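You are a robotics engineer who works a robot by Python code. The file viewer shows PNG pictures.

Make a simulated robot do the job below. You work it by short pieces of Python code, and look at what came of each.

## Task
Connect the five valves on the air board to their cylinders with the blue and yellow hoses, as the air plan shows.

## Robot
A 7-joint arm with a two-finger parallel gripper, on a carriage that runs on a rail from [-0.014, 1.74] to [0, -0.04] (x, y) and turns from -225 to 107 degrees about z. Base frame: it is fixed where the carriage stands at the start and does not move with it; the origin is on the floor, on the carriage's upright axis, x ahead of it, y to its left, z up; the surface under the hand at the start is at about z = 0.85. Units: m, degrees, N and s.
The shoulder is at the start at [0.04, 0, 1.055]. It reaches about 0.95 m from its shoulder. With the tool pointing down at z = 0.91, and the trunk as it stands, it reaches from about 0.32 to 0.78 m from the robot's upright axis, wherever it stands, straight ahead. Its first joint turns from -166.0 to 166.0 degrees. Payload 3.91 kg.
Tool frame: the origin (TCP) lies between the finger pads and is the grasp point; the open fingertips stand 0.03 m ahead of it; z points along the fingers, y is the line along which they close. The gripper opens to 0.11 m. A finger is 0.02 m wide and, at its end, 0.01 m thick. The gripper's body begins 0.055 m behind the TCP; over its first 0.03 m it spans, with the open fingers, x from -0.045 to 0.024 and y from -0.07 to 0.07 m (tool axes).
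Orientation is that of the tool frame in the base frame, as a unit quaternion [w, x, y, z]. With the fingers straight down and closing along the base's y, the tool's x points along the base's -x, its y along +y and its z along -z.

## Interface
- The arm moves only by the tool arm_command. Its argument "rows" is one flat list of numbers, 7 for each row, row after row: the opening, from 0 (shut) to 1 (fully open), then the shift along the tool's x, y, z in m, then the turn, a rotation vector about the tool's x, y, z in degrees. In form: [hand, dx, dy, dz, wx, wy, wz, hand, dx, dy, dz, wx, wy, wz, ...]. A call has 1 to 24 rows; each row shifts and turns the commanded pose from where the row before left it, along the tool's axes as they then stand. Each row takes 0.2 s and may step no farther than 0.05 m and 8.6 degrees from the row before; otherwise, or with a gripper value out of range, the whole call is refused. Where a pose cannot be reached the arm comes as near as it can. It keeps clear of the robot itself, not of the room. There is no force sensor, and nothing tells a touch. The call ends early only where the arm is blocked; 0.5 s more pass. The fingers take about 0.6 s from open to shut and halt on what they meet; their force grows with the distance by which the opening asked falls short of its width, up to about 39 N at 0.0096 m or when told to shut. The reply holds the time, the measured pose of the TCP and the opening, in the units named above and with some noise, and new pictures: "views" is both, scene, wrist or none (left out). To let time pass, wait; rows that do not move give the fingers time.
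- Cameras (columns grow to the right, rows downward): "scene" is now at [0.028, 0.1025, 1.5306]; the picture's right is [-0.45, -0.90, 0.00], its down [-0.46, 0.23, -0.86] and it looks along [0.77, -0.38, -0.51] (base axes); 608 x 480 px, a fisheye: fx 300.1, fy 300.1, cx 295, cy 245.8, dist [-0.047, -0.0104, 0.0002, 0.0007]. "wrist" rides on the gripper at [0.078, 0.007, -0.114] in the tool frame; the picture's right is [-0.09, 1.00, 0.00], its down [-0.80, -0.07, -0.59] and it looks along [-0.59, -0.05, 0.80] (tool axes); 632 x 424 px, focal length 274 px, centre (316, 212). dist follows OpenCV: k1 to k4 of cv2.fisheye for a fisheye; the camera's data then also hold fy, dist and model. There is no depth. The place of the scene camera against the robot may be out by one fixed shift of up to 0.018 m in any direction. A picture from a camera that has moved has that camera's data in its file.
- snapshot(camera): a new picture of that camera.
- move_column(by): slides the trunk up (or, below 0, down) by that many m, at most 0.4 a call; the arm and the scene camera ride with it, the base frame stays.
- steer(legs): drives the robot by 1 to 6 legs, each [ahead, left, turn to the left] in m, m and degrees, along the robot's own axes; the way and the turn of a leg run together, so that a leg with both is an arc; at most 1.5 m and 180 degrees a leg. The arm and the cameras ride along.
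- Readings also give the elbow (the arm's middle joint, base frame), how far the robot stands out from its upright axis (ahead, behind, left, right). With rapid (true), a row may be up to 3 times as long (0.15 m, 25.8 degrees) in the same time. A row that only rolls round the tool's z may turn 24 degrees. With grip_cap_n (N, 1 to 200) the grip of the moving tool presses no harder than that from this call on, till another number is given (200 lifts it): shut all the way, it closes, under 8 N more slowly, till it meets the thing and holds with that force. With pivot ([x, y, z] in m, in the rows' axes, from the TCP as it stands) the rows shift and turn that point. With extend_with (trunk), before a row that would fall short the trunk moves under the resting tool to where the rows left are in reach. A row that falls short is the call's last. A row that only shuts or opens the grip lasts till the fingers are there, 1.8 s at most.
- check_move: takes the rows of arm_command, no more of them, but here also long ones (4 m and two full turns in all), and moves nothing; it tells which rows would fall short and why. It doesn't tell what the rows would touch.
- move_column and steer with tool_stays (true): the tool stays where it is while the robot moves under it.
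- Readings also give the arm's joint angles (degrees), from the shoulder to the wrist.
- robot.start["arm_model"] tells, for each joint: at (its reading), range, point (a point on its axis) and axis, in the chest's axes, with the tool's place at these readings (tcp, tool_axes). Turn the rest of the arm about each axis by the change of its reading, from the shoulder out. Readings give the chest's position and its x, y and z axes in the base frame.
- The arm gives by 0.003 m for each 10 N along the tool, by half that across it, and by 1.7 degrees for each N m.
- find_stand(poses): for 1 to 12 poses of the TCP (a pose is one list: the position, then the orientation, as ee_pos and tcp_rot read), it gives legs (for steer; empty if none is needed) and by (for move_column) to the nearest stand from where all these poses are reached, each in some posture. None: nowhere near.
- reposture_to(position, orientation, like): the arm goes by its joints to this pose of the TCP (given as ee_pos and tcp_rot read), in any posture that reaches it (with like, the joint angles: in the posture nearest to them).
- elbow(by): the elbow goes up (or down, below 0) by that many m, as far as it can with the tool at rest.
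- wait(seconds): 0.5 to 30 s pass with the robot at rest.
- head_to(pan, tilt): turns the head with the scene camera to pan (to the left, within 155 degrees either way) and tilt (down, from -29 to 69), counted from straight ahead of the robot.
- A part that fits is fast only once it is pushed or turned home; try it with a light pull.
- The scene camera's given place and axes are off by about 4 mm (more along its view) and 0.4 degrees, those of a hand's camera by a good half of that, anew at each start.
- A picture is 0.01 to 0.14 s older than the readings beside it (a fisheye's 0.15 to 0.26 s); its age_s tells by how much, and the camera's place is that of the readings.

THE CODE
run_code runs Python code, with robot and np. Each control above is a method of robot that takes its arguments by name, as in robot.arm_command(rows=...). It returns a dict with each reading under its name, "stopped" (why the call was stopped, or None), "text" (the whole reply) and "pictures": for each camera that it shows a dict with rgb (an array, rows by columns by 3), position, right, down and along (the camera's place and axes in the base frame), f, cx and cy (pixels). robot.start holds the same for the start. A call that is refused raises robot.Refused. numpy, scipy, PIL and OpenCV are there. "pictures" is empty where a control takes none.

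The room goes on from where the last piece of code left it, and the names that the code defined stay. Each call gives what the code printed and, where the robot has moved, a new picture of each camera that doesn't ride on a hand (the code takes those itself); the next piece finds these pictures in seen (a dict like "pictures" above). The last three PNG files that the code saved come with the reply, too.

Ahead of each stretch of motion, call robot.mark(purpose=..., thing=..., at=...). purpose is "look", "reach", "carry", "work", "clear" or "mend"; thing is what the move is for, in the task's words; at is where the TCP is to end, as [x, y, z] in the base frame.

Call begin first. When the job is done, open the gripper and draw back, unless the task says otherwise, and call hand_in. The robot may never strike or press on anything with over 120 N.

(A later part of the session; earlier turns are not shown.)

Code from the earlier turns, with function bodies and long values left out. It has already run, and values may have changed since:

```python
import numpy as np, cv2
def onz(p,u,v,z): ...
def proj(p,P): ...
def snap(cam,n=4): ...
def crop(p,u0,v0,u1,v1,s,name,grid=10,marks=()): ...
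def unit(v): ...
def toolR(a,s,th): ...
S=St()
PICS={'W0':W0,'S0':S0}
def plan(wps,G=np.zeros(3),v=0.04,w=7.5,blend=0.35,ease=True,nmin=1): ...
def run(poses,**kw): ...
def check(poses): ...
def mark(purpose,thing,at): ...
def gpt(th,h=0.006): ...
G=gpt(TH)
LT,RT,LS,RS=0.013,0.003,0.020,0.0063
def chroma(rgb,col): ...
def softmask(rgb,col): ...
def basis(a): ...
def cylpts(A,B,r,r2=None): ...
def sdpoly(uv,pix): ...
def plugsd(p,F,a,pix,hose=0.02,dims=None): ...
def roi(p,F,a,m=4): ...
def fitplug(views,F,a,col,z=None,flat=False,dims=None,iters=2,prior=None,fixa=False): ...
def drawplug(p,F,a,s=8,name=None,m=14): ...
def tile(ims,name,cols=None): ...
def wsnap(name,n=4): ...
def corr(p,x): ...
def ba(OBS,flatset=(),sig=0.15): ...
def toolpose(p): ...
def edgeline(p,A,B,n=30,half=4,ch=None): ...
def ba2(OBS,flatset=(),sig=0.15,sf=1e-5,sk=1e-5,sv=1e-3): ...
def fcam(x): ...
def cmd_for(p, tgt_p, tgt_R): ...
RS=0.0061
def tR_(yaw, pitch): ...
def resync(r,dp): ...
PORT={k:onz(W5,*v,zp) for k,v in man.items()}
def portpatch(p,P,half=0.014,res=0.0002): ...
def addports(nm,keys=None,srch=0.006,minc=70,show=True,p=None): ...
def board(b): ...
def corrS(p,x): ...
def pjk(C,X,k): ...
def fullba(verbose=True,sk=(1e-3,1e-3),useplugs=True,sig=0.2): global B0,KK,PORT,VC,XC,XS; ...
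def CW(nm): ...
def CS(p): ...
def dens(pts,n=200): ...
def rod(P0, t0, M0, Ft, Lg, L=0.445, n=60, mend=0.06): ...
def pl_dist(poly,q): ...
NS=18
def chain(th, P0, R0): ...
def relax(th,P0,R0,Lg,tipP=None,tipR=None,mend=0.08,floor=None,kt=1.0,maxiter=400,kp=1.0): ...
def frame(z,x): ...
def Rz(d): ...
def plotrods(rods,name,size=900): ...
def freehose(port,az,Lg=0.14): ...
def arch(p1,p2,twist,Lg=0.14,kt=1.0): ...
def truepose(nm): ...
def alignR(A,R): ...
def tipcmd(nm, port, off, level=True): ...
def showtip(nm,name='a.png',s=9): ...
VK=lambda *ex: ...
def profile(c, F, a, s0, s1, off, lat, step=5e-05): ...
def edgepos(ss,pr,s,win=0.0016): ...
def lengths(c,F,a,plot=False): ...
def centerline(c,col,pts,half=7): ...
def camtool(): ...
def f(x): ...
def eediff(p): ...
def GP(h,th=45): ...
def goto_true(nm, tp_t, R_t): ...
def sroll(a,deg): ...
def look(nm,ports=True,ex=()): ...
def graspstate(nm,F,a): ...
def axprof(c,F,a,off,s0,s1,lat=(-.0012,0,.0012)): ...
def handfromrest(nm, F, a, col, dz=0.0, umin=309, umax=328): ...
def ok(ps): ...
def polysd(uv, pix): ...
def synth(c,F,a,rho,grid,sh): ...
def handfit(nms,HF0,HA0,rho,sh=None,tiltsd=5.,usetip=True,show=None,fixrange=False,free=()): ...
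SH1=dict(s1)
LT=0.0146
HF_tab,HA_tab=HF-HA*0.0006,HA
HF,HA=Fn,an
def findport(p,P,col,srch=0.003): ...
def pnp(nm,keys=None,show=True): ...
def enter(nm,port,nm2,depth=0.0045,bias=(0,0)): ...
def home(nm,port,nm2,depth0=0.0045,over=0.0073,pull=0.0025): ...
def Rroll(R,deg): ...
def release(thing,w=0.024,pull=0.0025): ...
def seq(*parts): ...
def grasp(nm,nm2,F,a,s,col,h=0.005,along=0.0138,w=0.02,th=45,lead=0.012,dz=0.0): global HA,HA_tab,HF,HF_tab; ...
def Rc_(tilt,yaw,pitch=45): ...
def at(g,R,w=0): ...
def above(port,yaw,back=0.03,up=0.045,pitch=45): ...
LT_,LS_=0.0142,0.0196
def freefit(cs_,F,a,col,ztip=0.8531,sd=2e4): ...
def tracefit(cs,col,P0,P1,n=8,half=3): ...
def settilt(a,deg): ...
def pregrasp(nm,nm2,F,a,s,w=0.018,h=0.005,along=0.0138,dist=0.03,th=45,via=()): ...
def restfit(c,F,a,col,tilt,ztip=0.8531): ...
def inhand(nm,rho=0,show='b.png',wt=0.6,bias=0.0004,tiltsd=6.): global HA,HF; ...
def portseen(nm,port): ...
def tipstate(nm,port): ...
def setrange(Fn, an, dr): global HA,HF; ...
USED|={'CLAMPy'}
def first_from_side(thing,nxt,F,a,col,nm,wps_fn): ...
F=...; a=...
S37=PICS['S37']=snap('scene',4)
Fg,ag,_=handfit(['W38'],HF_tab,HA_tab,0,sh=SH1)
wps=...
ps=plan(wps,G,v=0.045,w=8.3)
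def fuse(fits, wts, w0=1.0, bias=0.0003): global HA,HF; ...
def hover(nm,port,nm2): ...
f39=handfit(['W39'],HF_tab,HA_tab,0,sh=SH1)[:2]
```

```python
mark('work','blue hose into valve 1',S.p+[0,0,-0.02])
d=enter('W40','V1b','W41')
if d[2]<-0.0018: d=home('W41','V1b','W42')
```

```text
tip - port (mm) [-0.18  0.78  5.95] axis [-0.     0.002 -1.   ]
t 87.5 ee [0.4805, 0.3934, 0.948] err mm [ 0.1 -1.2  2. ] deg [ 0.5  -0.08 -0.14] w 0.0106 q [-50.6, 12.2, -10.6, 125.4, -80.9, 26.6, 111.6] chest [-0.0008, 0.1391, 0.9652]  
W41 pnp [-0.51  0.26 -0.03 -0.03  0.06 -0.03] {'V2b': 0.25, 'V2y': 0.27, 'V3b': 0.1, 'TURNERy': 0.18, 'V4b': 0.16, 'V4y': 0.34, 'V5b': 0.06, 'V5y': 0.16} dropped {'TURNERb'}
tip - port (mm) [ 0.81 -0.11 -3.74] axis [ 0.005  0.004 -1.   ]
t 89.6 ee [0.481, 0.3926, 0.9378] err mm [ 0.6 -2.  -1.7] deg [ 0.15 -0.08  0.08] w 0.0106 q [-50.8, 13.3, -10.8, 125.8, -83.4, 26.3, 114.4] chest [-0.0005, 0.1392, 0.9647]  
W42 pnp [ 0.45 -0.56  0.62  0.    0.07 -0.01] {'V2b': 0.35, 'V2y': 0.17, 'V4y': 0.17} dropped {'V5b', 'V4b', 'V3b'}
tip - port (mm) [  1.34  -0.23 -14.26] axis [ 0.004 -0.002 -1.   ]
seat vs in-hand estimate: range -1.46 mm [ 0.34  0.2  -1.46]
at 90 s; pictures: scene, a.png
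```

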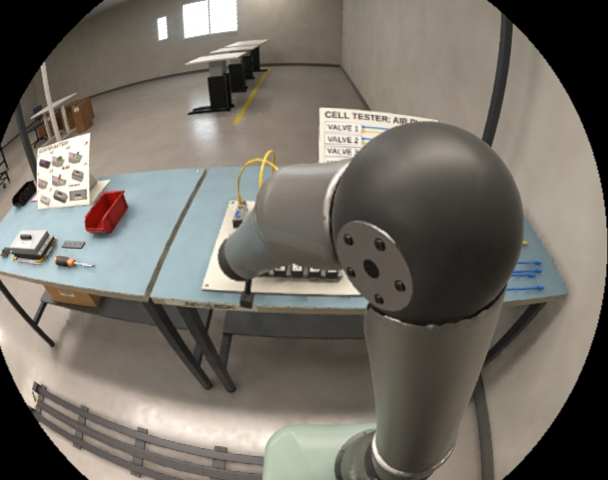

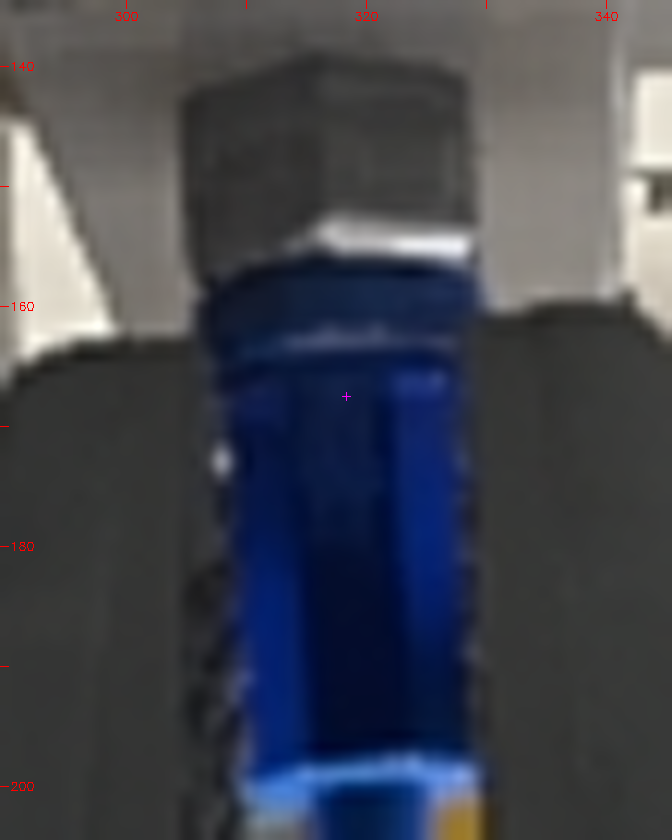

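```python
USED|={'V1b'}
def tofree(thing,nm,wps_fn,guess):
    rel=release(thing); ps=seq(rel,lambda:plan(wps_fn(S.p.copy(),S.R.copy()),G,v=0.045,w=8.3)); print(len(ps))
    if not ok(ps): raise RuntimeError('reach')
    run(rel); mark('reach','free end of the '+thing,guess); run(ps[2:]); c=look(nm,ports=False); crop(c,0,0,632,270,2,'w.png',grid=50)
    PICS['S'+nm[1:]]=snap('scene',4); crop(PICS['S'+nm[1:]],215,130,475,300,5,'a.png'); return c
c=tofree('blue hose','W43',lambda p0,R0:[(p0+[-0.04,0,0.03],R0,0.026),(np.array([0.425,0.32,1.085]),tR_(22,28),0.028),(np.array([0.49,0.18,1.10]),tR_(60,3),0.028),(np.array([0.55,0.075,1.02]),tR_(92,-18),0.028)],[0.57,0.04,0.885])
```

```text
18
t 90.3 ee [0.48, 0.393, 0.9378] err mm [-0.4 -1.6  0.8] deg [0.15 0.07 0.08] w 0.0238 q [-50.7, 13.3, -10.8, 126.0, -83.6, 26.2, 114.5] chest [-0.0009, 0.139, 0.9651]  
t 94.0 ee [0.5489, 0.0733, 1.0221] err mm [-1.1 -1.7  2.1] deg [ 0.18  0.21 -0.15] w 0.0278 q [-30.9, 23.5, -41.6, 92.1, -2.4, 67.0, -98.9] chest [-0.0009, 0.1391, 0.9653]
at 94 s; pictures: scene, w.png, a.png
```

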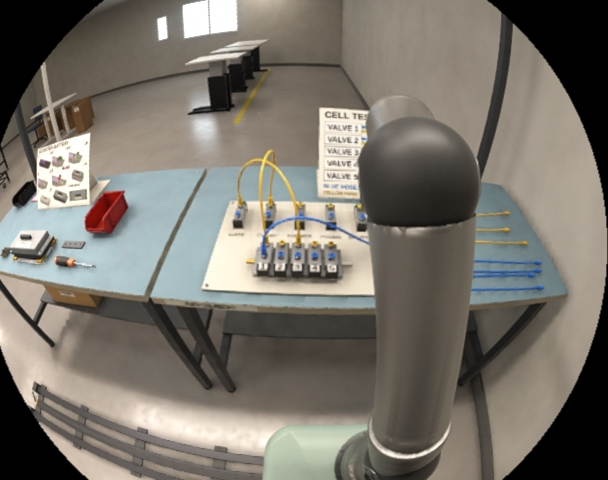

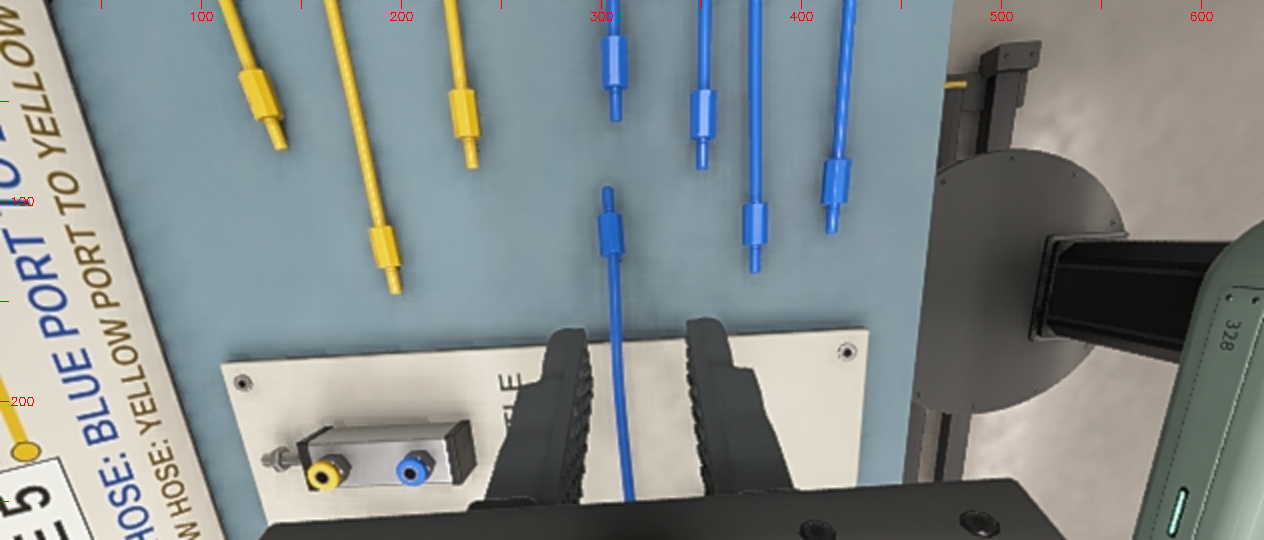

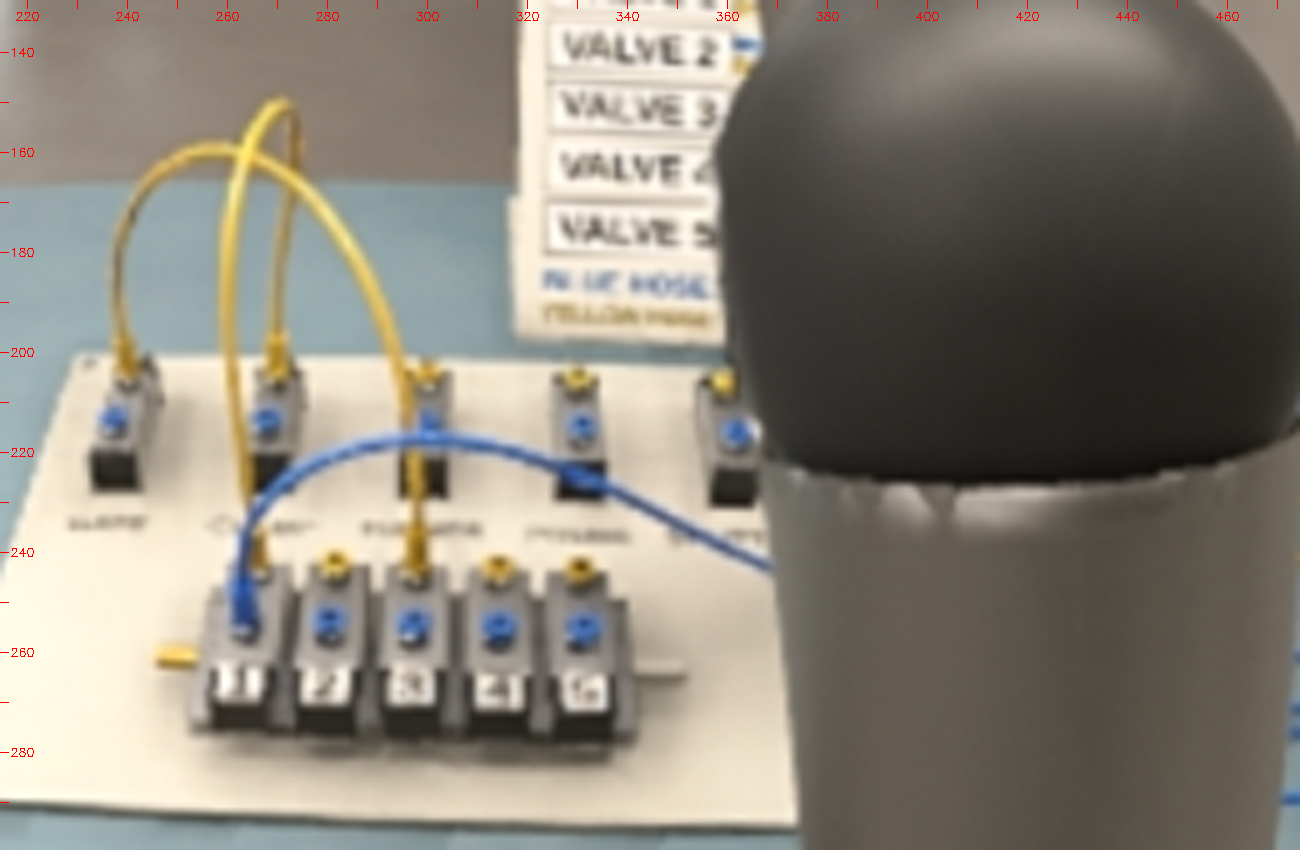

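```python
def guessfree(c,tip,rear,col,tilt=15.5):
    T=onz(c,*tip,.853); a=settilt(T-onz(c,*rear,.862),tilt); return restfit(c,T-a*LT_,a,col,tilt)
F,a=guessfree(c,(303.8,94),(306.3,128),'b'); s_=sroll(a,0)
c=pregrasp('W43','W44',F,a,s_,w=0.021)
F,a=restfit(c,F,a,'b',15.5); s_=sroll(a,0)
grasp('W44','W45',F,a,s_,'b',w=0.02,h=0.0055)
Fg,ag,_=handfit(['W45'],HF_tab,HA_tab,0,sh=SH1,tiltsd=6.)
```

```text
[0.5652 0.0198 0.8569] [ 0.039 -0.963 -0.267] {'rms': 0.062, 'grow': array([-0.29])}
t 95.5 ee [0.5633, 0.0411, 0.9148] err mm [-1.9 -1.1  0.3] deg [ 0.1   0.13 -0.02] w 0.0207 q [-32.6, 34.9, -43.9, 99.9, -7.8, 49.5, -92.4] chest [-0.0005, 0.1404, 0.9654]  
[0.5648 0.0201 0.8569] [ 0.037 -0.963 -0.267] {'rms': 0.065, 'grow': array([-0.48])}
t 96.9 ee [0.5669, 0.0406, 0.8862] err mm [-0.4 -0.9  0.6] deg [ 0.06 -0.04  0.14] w 0.0113 q [-32.1, 38.2, -43.8, 100.4, -5.7, 46.5, -92.7] chest [-0.0021, 0.1399, 0.9651]  
h 5.1  along 14.2  lateral 0.7  axis [0.706 0.004 0.708] corner z 0.8557
in hand [ 4.51 -0.9  35.84] [0.706 0.015 0.708] {'rms': 0.22, 'grow': array([-1.29])}
['W45'] x [ 1.51 -0.05  0.    5.88  0.33] rms 0.76 tip range +0.07 F [ 3.79 -0.95 37.17] [0.775 0.021 0.632]
at 97 s; pictures: scene, a.png
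```

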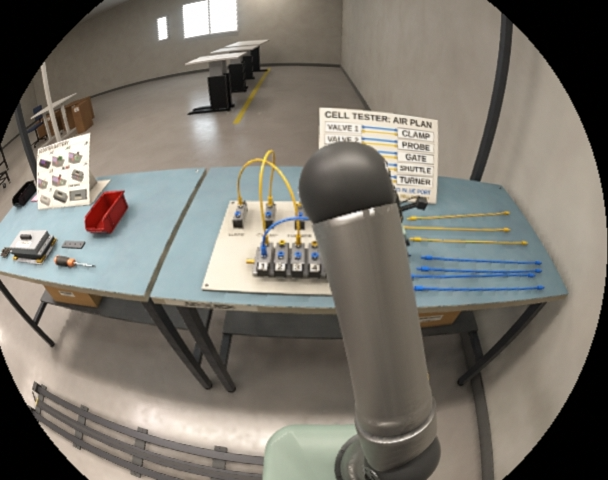

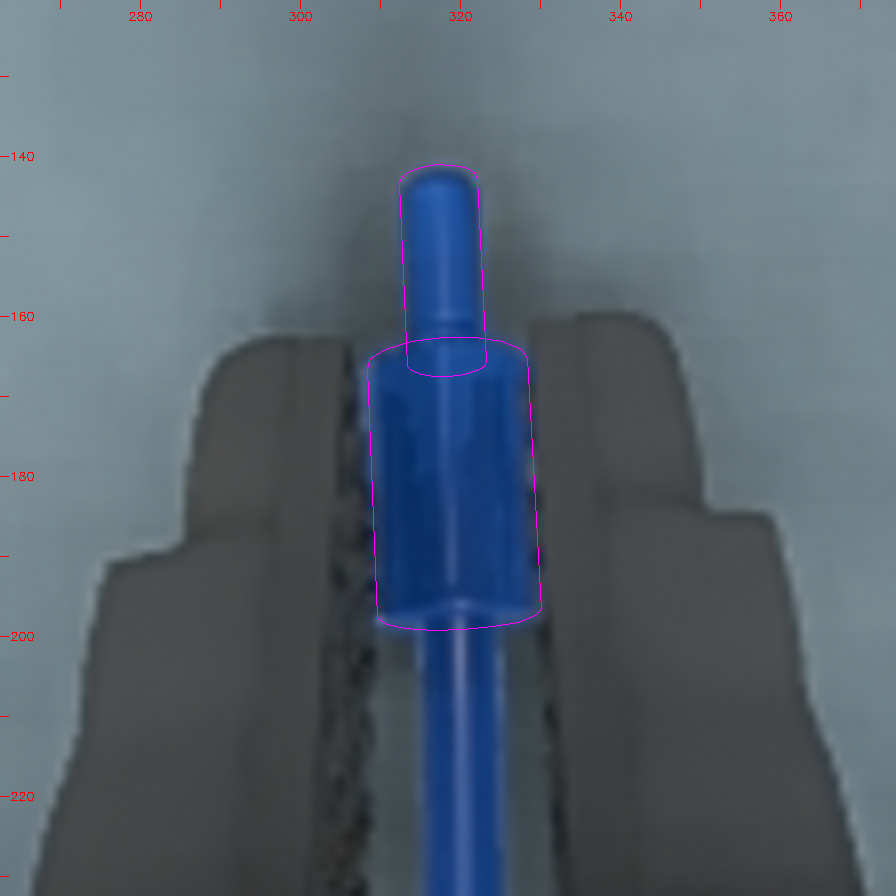

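```python
import io,contextlib
def hfit(nm,rhos=(0,11,22.5,34),show=None):
    out=[]
    for rho in rhos:
        b=io.StringIO()
        with contextlib.redirect_stdout(b): F_,a_,_=handfit([nm],HF_tab,HA_tab,rho,sh=SH1,tiltsd=6.)
        t=b.getvalue(); out.append((float(t.split('rms ')[1].split()[0]),rho,F_,a_,t))
    o=min(out,key=lambda o:o[0]); print('rho',o[1],[q[0] for q in out],o[4].strip()); return o[2],o[3],o[1]
fg=hfit('W45')
wps=[(S.p+s_*0.03,S.R,0),at((.565,.075,.97),tR_(92,-12)),at((.585,.165,1.08),tR_(90,15)),at((.635,.27,1.08),tR_(88,38)),above('CLAMPb',88)]
ps=plan(wps,G,v=0.045,w=8.3); print(len(ps))
if ok(ps):
    mark('carry','blue hose to the CLAMP cylinder',PORT['CLAMPb']-tR_(88,45)@HF)
    run(ps); c=look('W46'); f1=hfit('W46'); fuse([fg[:2],f1[:2]],[1,1]); tipstate('W46','CLAMPb'); crop(c,0,0,632,270,2,'w.png',grid=50); crop(c,298,132,338,208,10,'a.png')
```

```text
rho 0 [0.76, 0.76, 0.76, 0.76] ['W45'] x [ 1.51 -0.05  0.    5.88  0.33] rms 0.76 tip range +0.07 F [ 3.79 -0.95 37.17] [0.775 0.021 0.632]
13
t 100.1 ee [0.6665, 0.3482, 0.9915] err mm [ 0.9 -2.2  0.3] deg [ 0.   -0.05  0.22] w 0.0113 q [-15.8, 41.6, -17.4, 70.1, 59.1, 75.9, -104.3] chest [-0.002, 0.1399, 0.965]  
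W46 pnp [ 0.29  0.15 -0.51  0.04 -0.04  0.13] {'CLAMPb': 0.18, 'V2y': 0.28, 'TURNERy': 0.05} dropped {'V2b'}
rho 22.5 [2.59, 2.59, 2.58, 2.6] ['W46'] x [-0.88 -0.13 -0.19  3.94 -0.39] rms 2.58 tip range -1.83 F [ 4.79 -1.06 35.  ] [0.753 0.009 0.658]
fused [ 4.07 -1.02 36.63] [0.764 0.015 0.645] dr -0.27
tip - port (mm) [ -1.72 -33.7   45.87] axis [-0.021 -0.081 -0.996]
at 100 s; pictures: scene, w.png, a.png
```

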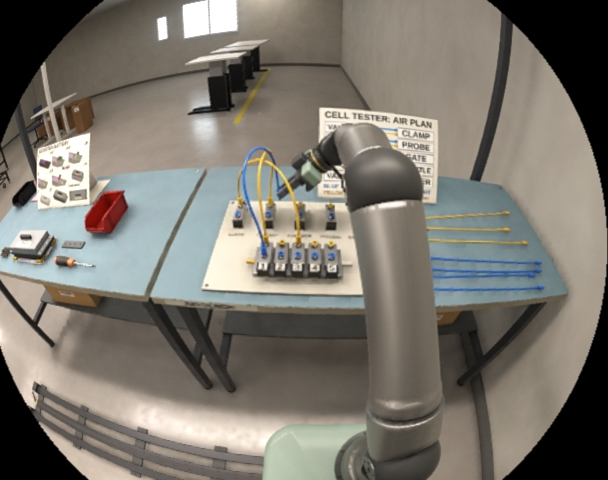

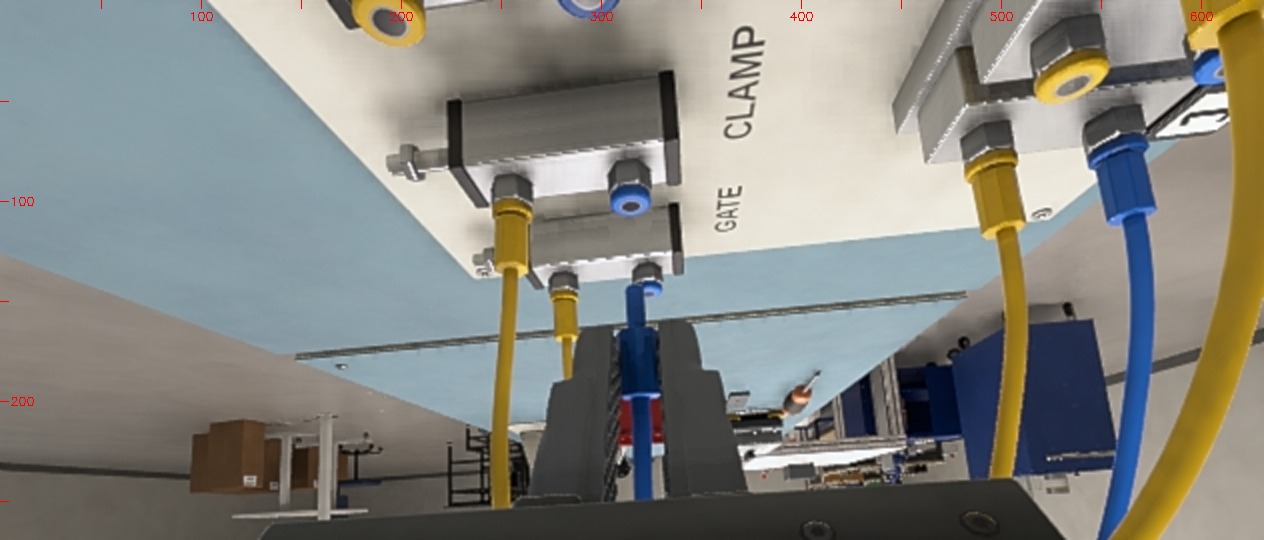

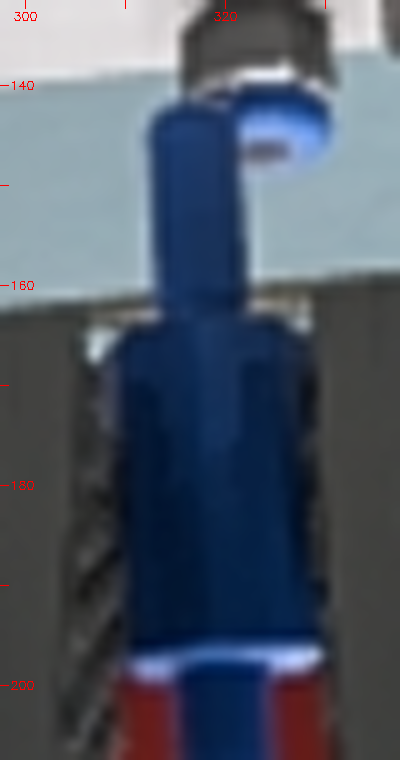

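```python
HA=unit([0.755,0.010,0.655]); HF=np.array([4.07,-1.02,36.63])*1e-3+unit([0.764,0.015,0.645])*LT-HA*LT
d=hover('W46','CLAMPb','W47'); f2=hfit('W47',(22.5,))
```

```text
tip - port (mm) [ -1.73 -33.7   45.87] axis [-0.016 -0.068 -0.998]
t 101.3 ee [0.6657, 0.3778, 0.9505] err mm [-0.9 -3.4  1.2] deg [ 0.3  -0.1  -0.15] w 0.0113 q [-15.9, 43.7, -13.8, 74.4, 64.1, 70.0, -109.9] chest [-0.002, 0.1399, 0.965]  
W47 pnp [ 0.41 -0.34 -0.14  0.04  0.03  0.14] {'CLAMPb': 0.27, 'V2y': 0.26, 'TURNERb': 0.67, 'TURNERy': 0.15} dropped 
tip - port (mm) [-2.25  0.11  6.39] axis [ 0.003  0.003 -1.   ]
rho 22.5 [3.29] ['W47'] x [-1.18 -0.08 -0.16  4.35 -0.34] rms 3.29 tip range -2.24 F [ 4.97 -1.02 34.76] [0.758 0.01  0.652]
at 101 s; pictures: scene, b.png
```

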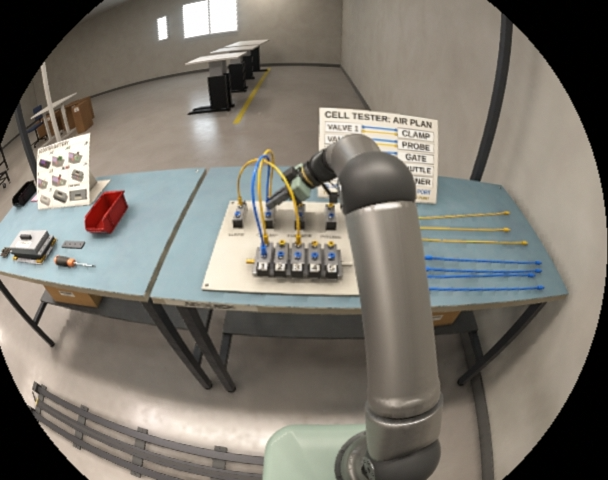

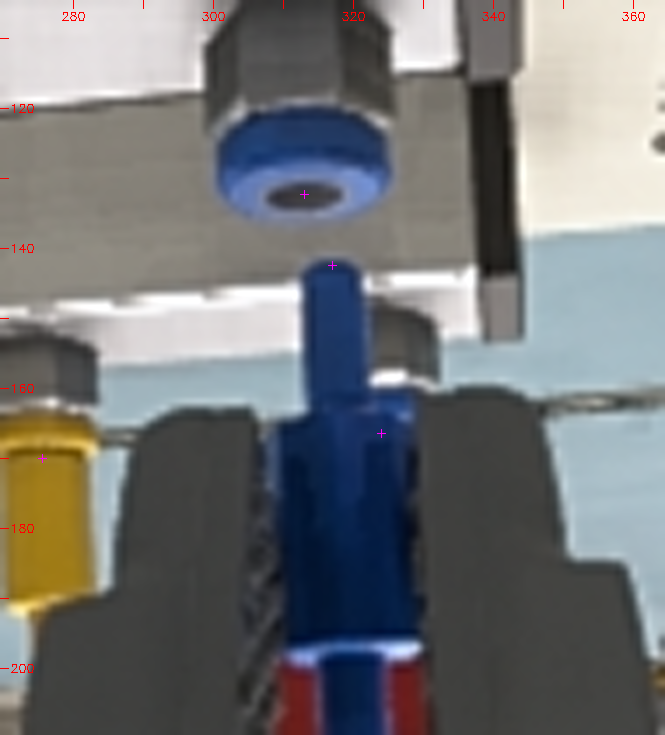

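```python
setrange(HF,HA,-0.0008)
def trim(nm,port,nm2,z=0.0025):
    cp,cR=tipcmd(nm,port,[0,0,z],level=False); run([(cp,cR,0)]); c=look(nm2); d,A=tipstate(nm2,port); return d
mark('work','blue hose into the CLAMP cylinder',S.p+[0.002,0,-0.02])
d=trim('W47','CLAMPb','W48')
def enter(nm,port,nm2,depth=0.0045,bias=(0,0)):
    d,A=tipstate(nm,port); z0=min(0.0015,d[2]); cp,cR=tipcmd(nm,port,[bias[0],bias[1],z0],level=False)
    run([(cp,cR,0),(cp+[0,0,-z0-depth/2],cR,0),(cp+[0,0,-z0-depth],cR,0)])
    c=look(nm2,ex=(port,)); d,A=tipstate(nm2,port); crop(c,296,122,340,172,10,'b.png',marks=[proj(c,PORT[port])]); return d
if np.hypot(d[0],d[1])<0.0015:
    d=enter('W48','CLAMPb','W49')
    if d[2]<-0.0018: d=home('W49','CLAMPb','W50')
```

```text
tip - port (mm) [-2.29 -0.38  6.51] axis [ 0.003  0.003 -1.   ]
t 102.0 ee [0.668, 0.3798, 0.9467] err mm [-0.9 -1.8  1.5] deg [ 0.15 -0.09 -0.15] w 0.0113 q [-15.8, 44.4, -13.6, 73.8, 64.1, 69.9, -110.0] chest [-0.0021, 0.1399, 0.965]  
W48 pnp [ 0.76 -0.11  0.14  0.03  0.03  0.01] {'CLAMPb': 0.11, 'TURNERb': 0.16, 'TURNERy': 0.05} dropped 
tip - port (mm) [0.37 0.83 2.  ] axis [ 0.004  0.003 -1.   ]
tip - port (mm) [0.37 0.83 2.  ] axis [ 0.004  0.003 -1.   ]
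tip - port (mm) [0.37 0.83 2.  ] axis [ 0.004  0.003 -1.   ]
t 102.9 ee [0.6678, 0.3793, 0.9406] err mm [-0.7 -1.4  1.9] deg [ 0.22 -0.09  0.03] w 0.0113 q [-15.7, 44.8, -13.4, 74.1, 64.3, 69.6, -110.6] chest [-0.0023, 0.1398, 0.9651]  
W49 pnp [ 0.13 -0.57  0.    0.02 -0.    0.02] {'TURNERb': 0.07, 'TURNERy': 0.1} dropped 
tip - port (mm) [-0.08  0.54 -3.21] axis [ 0.004  0.005 -1.   ]
t 104.6 ee [0.6683, 0.3802, 0.9295] err mm [-0.2 -0.5 -2.7] deg [0.05 0.24 0.09] w 0.0113 q [-15.4, 45.4, -12.9, 74.3, 64.1, 69.0, -111.0] chest [-0.0019, 0.14, 0.9647]  
W50 pnp [ 0.18 -0.21 -0.2   0.01 -0.01  0.03] {'TURNERb': 0.17, 'TURNERy': 0.14} dropped 
tip - port (mm) [ -0.03   0.54 -14.09] axis [ 0.    -0.001 -1.   ]
seat vs in-hand estimate: range -0.68 mm [-0.08 -0.05 -0.8 ]
at 105 s; pictures: scene, b.png, a.png
```

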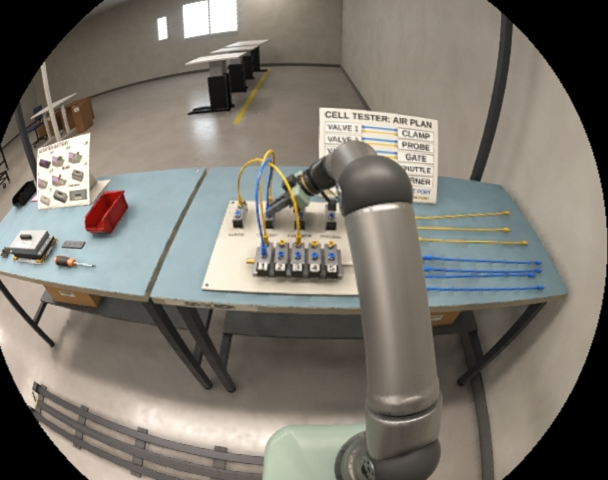

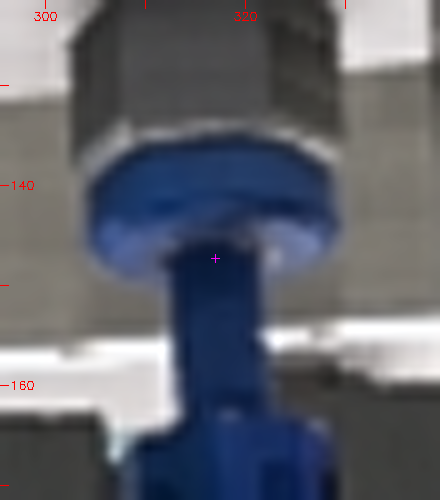

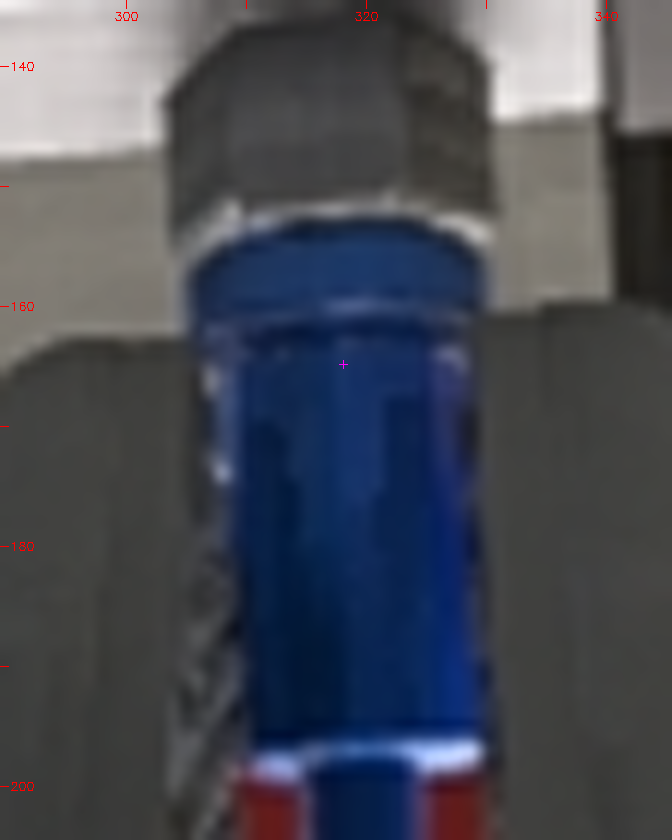

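```python
USED|={'CLAMPb'}
rods=[(arch('V3y','GATEy',-250),(230,190,0)),(arch('V1y','CLAMPy',-190),(230,190,0)),(arch('V1b','CLAMPb',-190),(0,80,255))]
for tw,c_ in ((-330,(255,0,255)),(-385,(255,0,0))): rods.append((arch('V3b','GATEb',tw),c_))
rods+= [(arch('V5y','TURNERy',-230),(230,190,0)),(arch('V5b','TURNERb',-230),(0,80,255))]
plotrods(rods,'a.png',1100)
```

```text
at 105 s; pictures: a.png
```

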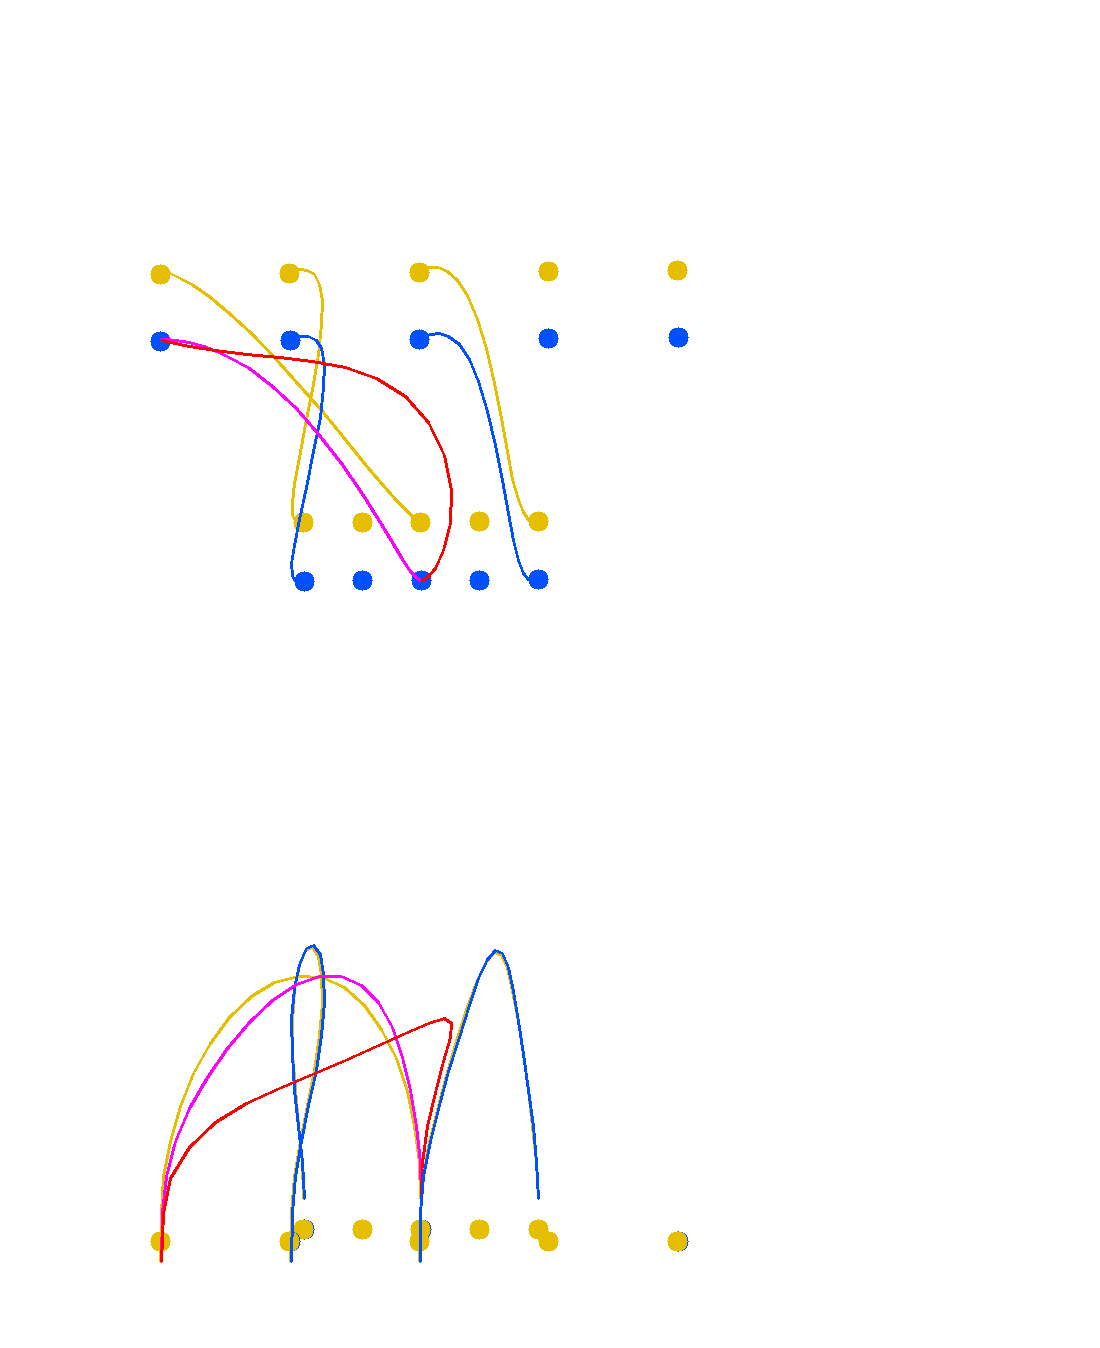

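```python
cs=CS(S37)
ap=np.array([(301,620),(285,500),(272,380),(272,270),(290,180),(315,135),(338,123),(352,150),(350,220),(338,300),(332,390)])/6+[214.5,129.5]
ap3=np.array([(150,390),(141,330),(155,250),(200,192),(255,176),(330,195),(400,255),(455,350),(488,480),(498,610)])/6+[214.5,129.5]
for LH in (0.445,0.46):
    DS=LH/NS; KJ=np.r_[2,np.ones(NS-1),2]/DS
    for kt in (0.3,0.6,1.0,1.5):
        P=arch('V1y','CLAMPy',-190,0.135,kt); Q=arch('V3y','GATEy',-250,0.135,kt)
        print(LH,kt,np.round([pl_dist(proj(cs,P),q) for q in ap],1),np.round([pl_dist(proj(cs,Q),q) for q in ap3],1))
```

```text
0.445 0.3 [0.8 0.7 0.1 0.5 0.5 0.9 5.1 5.8 4.4 2.3 1.3] [1.2 0.2 0.4 0.1 2.4 5.2 6.5 5.4 2.4 0.5]
0.445 0.6 [0.8 1.4 0.8 0.2 0.2 0.3 3.5 3.5 2.4 1.3 1. ] [1.  0.2 0.4 0.4 1.6 4.4 6.  5.3 2.6 0.6]
0.445 1.0 [0.9 2.1 1.8 0.1 1.6 2.5 2.6 0.2 0.5 0.2 0.7] [0.8 1.  2.2 1.5 0.7 2.5 4.4 4.6 2.5 0.6]
0.445 1.5 [0.9 2.5 1.8 2.  5.7 7.3 6.5 1.4 5.2 2.4 0.4] [ 0.1  4.2 10.8 14.5 12.6  5.1  7.5 10.8  3.5  0.2]
0.46 0.3 [0.8 0.8 0.2 0.1 1.2 0.3 4.  5.2 4.2 2.3 1.3] [1.2 0.4 1.2 2.4 0.4 3.  4.9 4.5 2.  0.5]
0.46 0.6 [0.8 1.5 1.1 0.3 0.4 1.2 1.4 2.4 2.  1.1 1. ] [1.  0.1 0.1 1.9 1.3 2.  4.4 4.4 2.2 0.5]
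0.46 1.0 [0.9 2.2 2.1 0.4 1.1 1.2 0.5 1.4 1.1 0.4 0.7] [0.8 1.  2.  0.4 2.2 0.6 2.4 3.4 2.1 0.6]
0.46 1.5 [0.9 2.4 1.3 2.9 7.  8.2 7.1 2.2 5.1 2.8 0.3] [ 0.1  5.  12.5 16.9 15.8  8.8  3.9 16.8  5.9  0. ]
at 105 s; pictures: none, as the robot has not moved
```

```python
LH=0.46; DS=LH/NS; KJ=np.r_[2,np.ones(NS-1),2]/DS
F,a=first_from_side('blue hose','next blue hose',np.array([.5577,-.037,.8563]),unit([.03,1,0]),'b','W51',
  lambda p0,R0,R:[(p0+[0,-0.05,0.03],Rroll(R0,3),0.026),(np.array([.66,.215,1.02]),Rroll(R0,40),0.026),(np.array([.60,.05,1.0]),Rroll(R,-60),0.024)])
S51=PICS['S51']=snap('scene',4); crop(S51,215,130,400,280,6,'a.png')
```

```text
25
t 105.4 ee [0.6688, 0.3811, 0.931] err mm [0.3 0.4 1.3] deg [0.3  0.28 0.2 ] w 0.0243 q [-15.3, 45.6, -12.8, 73.9, 64.3, 69.3, -111.0] chest [-0.0021, 0.1399, 0.9651]  
t 110.4 ee [0.5569, -0.0764, 0.9119] err mm [-0.2 -1.1  0.4] deg [ 0.23 -0.13 -0.09] w 0.0213 q [12.1, 52.0, -41.0, 74.5, 59.9, 103.6, 33.2] chest [-0.0016, 0.1396, 0.9648]  
[ 0.5572 -0.0377  0.8563] [ 0.03  1.   -0.  ] {'rms': 0.163, 'grow': array([-0.13])}
at 110 s; pictures: scene, w.png, a.png
```

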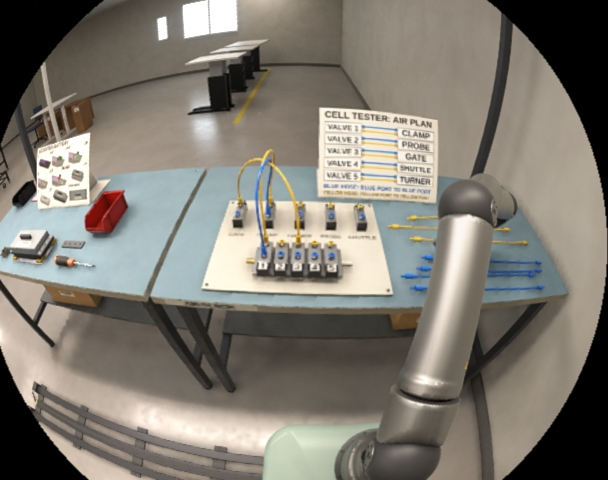

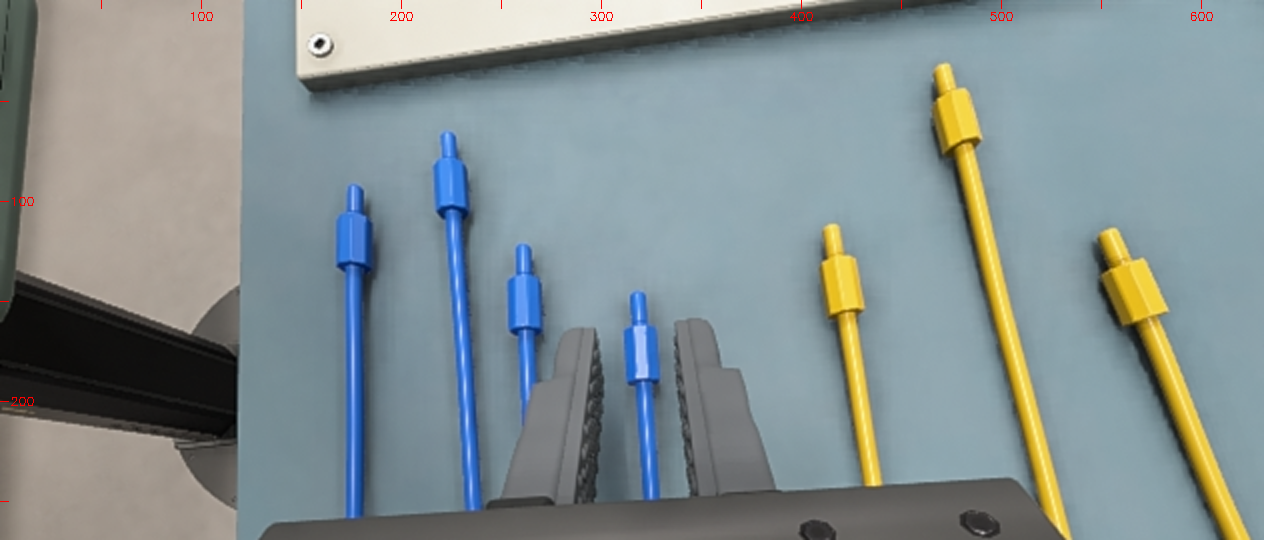

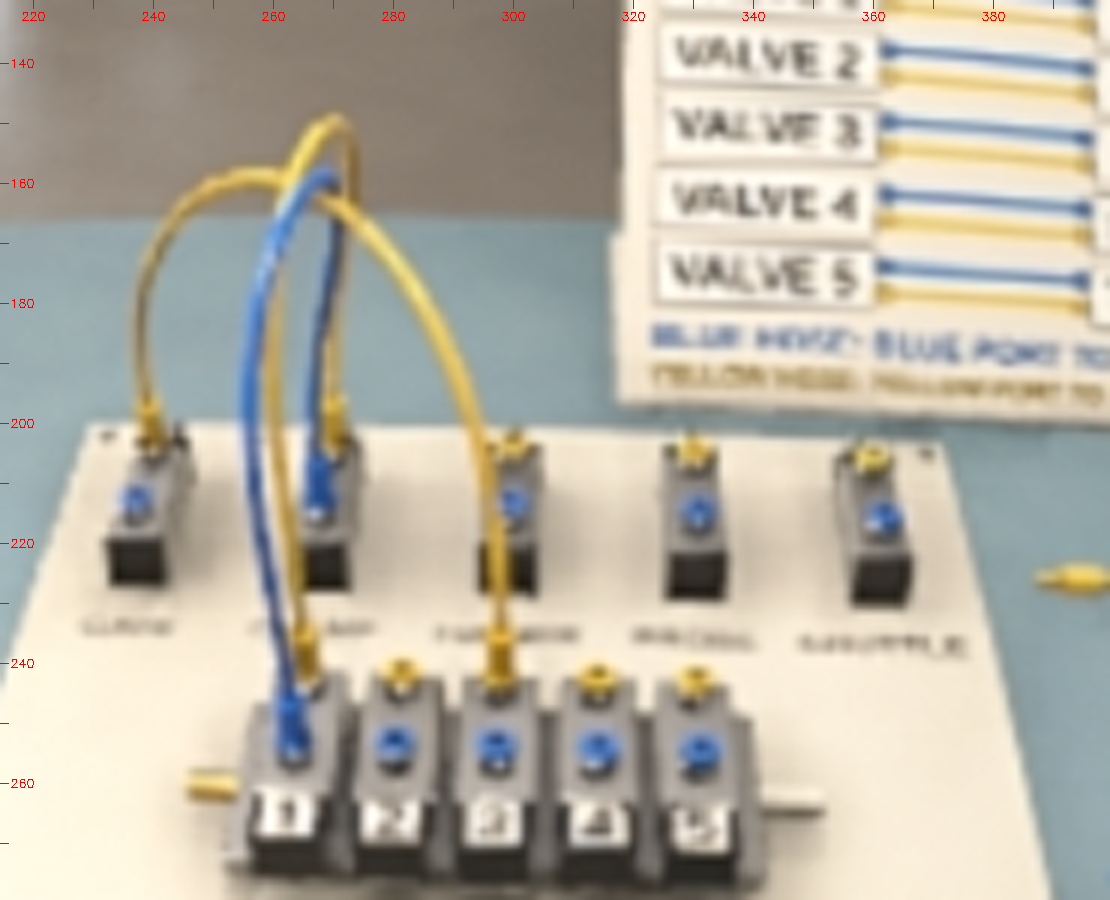

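```python
grasp('W51','W52',F,a,(0,0,1),'b')
assert 0.0095<S.last['width']<0.0135
fg=hfit('W52',(0,))
wps=[(S.p+[0,0,0.03],S.R,0),at((.58,.03,.98),Rc_(58,-75)),at((.575,.15,1.04),Rc_(25,-45)),at((.505,.225,1.02),Rc_(6,-22)),above('V5b',-15)]
ps=plan(wps,G,v=0.045,w=8.3); print(len(ps))
if ok(ps):
    mark('carry','blue hose to valve 5',PORT['V5b']-tR_(-15,45)@HF)
    run(ps); c=look('W53'); f1=hfit('W53',(0,)); fuse([fg[:2],f1[:2]],[1,1],bias=-0.0005); tipstate('W53','V5b'); crop(c,0,0,632,270,2,'w.png',grid=50)
```

```text
t 112.0 ee [0.5579, -0.0646, 0.8786] err mm [ 0.9 -1.7 -0.1] deg [ 0.3  -0.22 -0.29] w 0.0108 q [11.1, 53.3, -39.8, 77.8, 60.4, 100.0, 31.0] chest [-0.0015, 0.1395, 0.9647]  
h 5.4  along 14.0  lateral -1.4  axis [ 0.706 -0.002  0.708] corner z 0.8509
in hand [ 4.61 -1.39 35.48] [ 0.706 -0.006  0.708] {'rms': 0.261, 'grow': array([-0.33])}
rho 0 [1.58] ['W52'] x [ 0.12 -0.46  0.01  0.99  0.07] rms 1.58 tip range -0.12 F [ 4.15 -1.38 35.38] [ 0.718 -0.005  0.696]
16
t 116.2 ee [0.4558, 0.2471, 1.0003] err mm [ 0.4 -0.9  0.5] deg [ 0.38 -0.   -0.02] w 0.0108 q [-49.2, -4.4, -20.8, 133.8, -67.8, 32.9, 97.1] chest [-0.0006, 0.1394, 0.9652]  
W53 pnp [-0.05  0.43 -0.32  0.08  0.04 -0.1 ] {'V2b': 0.11, 'V2y': 0.13, 'V3b': 0.05, 'TURNERb': 0.15, 'TURNERy': 0.23, 'V4b': 0.02, 'PROBEb': 0.23, 'V4y': 0.14, 'PROBEy': 0.08, 'V5b': 0.14, 'V5y': 0.19} dropped 
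rho 0 [2.59] ['W53'] x [-0.45 -0.5   0.28  1.16  0.54] rms 2.59 tip range -0.74 F [ 4.37 -1.09 34.86] [0.72  0.002 0.694]
fused [ 4.39 -1.22 34.8 ] [ 0.719 -0.001  0.695] dr -0.81
tip - port (mm) [-29.19   8.2   47.56] axis [-0.016  0.011 -1.   ]
at 116 s; pictures: scene, a.png, w.png
```

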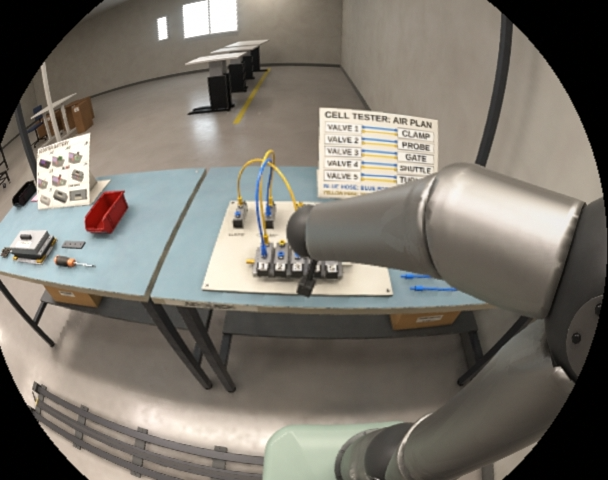

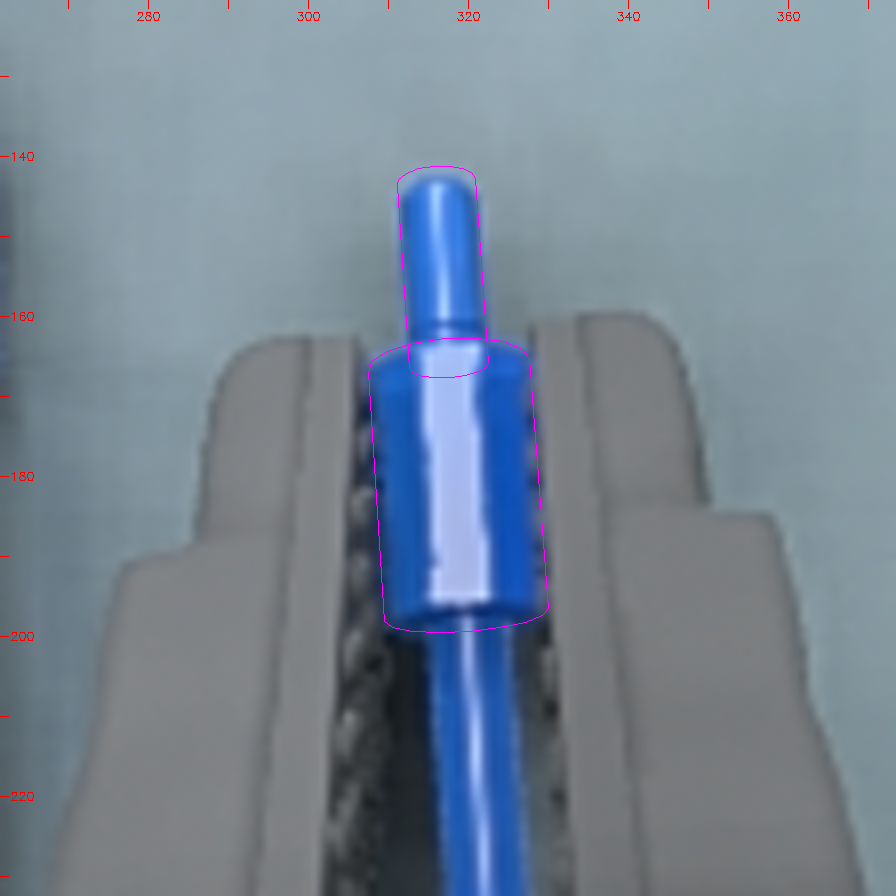

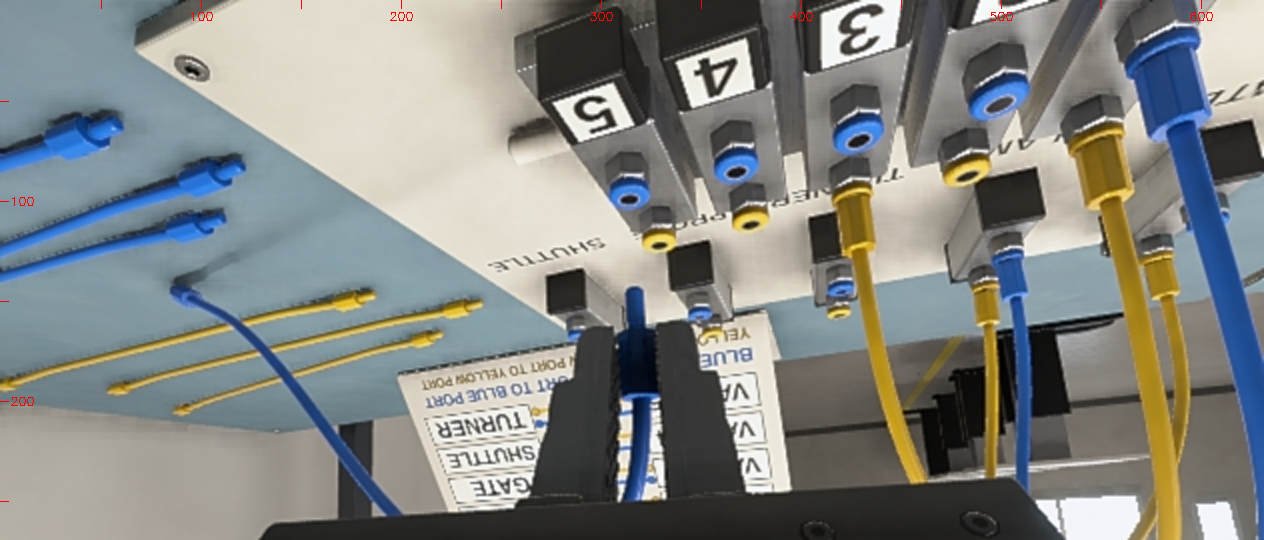

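```python
NW=[54]
def nx():
    NW[0]+=1; return 'W%d'%(NW[0]-1)
def insert(nm,port,thing):
    n1=nx(); d=hover(nm,port,n1); mark('work',thing,S.p+[-d[0],-d[1],-0.0135-d[2]])
    if np.hypot(d[0],d[1])>0.0013:
        n2=nx(); d=trim(n1,port,n2); n1=n2
    if np.hypot(d[0],d[1])>0.0016: print('NOT ALIGNED',n1); return n1
    n2=nx(); d=enter(n1,port,n2)
    if d[2]>-0.0018: print('NOT IN',n2); return n2
    n3=nx(); d=home(n2,port,n3); print('last',n3); 
    if d[2]<-0.0125: USED.add(port)
    return n3
n=insert('W53','V5b','blue hose into valve 5')
```

```text
tip - port (mm) [-29.19   8.2   47.56] axis [-0.016  0.011 -1.   ]
t 117.6 ee [0.4845, 0.2401, 0.9578] err mm [ 0.6 -0.2  0.5] deg [ 0.16  0.02 -0.07] w 0.0108 q [-46.4, 4.0, -22.5, 134.1, -81.9, 26.2, 111.2] chest [-0.0005, 0.1394, 0.9652]  
W54 pnp [-1.33  0.27 -0.11  0.02 -0.02 -0.08] {'V2b': 0.11, 'V2y': 0.3, 'V3b': 0.08, 'TURNERy': 0.23, 'V4b': 0.11, 'V4y': 0.13, 'V5b': 0.08, 'V5y': 0.15} dropped {'TURNERb'}
tip - port (mm) [-0.89 -1.06  5.91] axis [ 0.001 -0.006 -1.   ]
tip - port (mm) [-0.89 -1.06  5.91] axis [ 0.001 -0.006 -1.   ]
t 118.3 ee [0.4839, 0.2399, 0.9562] err mm [-0.9 -1.4  2.3] deg [ 0.1  -0.12  0.03] w 0.0108 q [-46.4, 4.6, -22.5, 134.0, -82.8, 26.0, 112.4] chest [-0.0005, 0.1395, 0.9652]  
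W55 pnp [ 0.42 -0.85 -0.31  0.02  0.03  0.01] {'V2b': 0.07, 'V2y': 0.13, 'V3b': 0.06, 'V4b': 0.15, 'V4y': 0.05, 'V5b': 0.02} dropped 
tip - port (mm) [0.16 0.35 2.82] axis [ 0.002 -0.006 -1.   ]
tip - port (mm) [0.16 0.35 2.82] axis [ 0.002 -0.006 -1.   ]
tip - port (mm) [0.16 0.35 2.82] axis [ 0.002 -0.006 -1.   ]
t 119.2 ee [0.485, 0.2401, 0.9477] err mm [ 0.3 -0.9  1.1] deg [ 0.13 -0.23 -0.07] w 0.0108 q [-46.4, 5.5, -22.6, 134.6, -85.7, 25.6, 115.8] chest [-0.0007, 0.1394, 0.9653]  
W56 pnp [-0.7   0.28 -0.55 -0.03 -0.05  0.04] {'V2b': 0.1, 'V2y': 0.13, 'V3b': 0.01, 'V4b': 0.17, 'V4y': 0.17} dropped 
tip - port (mm) [ 0.35 -0.18 -4.04] axis [ 0.006 -0.005 -1.   ]
t 121.1 ee [0.4846, 0.2404, 0.9394] err mm [-0.1 -0.6 -0.7] deg [ 0.13  0.24 -0.23] w 0.0108 q [-46.0, 6.6, -22.5, 134.9, -87.4, 24.8, 117.9] chest [-0.0002, 0.1394, 0.9647]  
W57 pnp [-0.44 -0.37 -0.34  0.01 -0.04  0.01] {'V2b': 0.02, 'V3b': 0.03, 'V4b': 0.2, 'V4y': 0.28} dropped {'V2y'}
tip - port (mm) [  0.29  -0.2  -13.84] axis [-0.003 -0.006 -1.   ]
seat vs in-hand estimate: range -0.45 mm [ 0.01  0.03 -0.5 ]
last W57
at 121 s; pictures: scene, b.png, a.png
```

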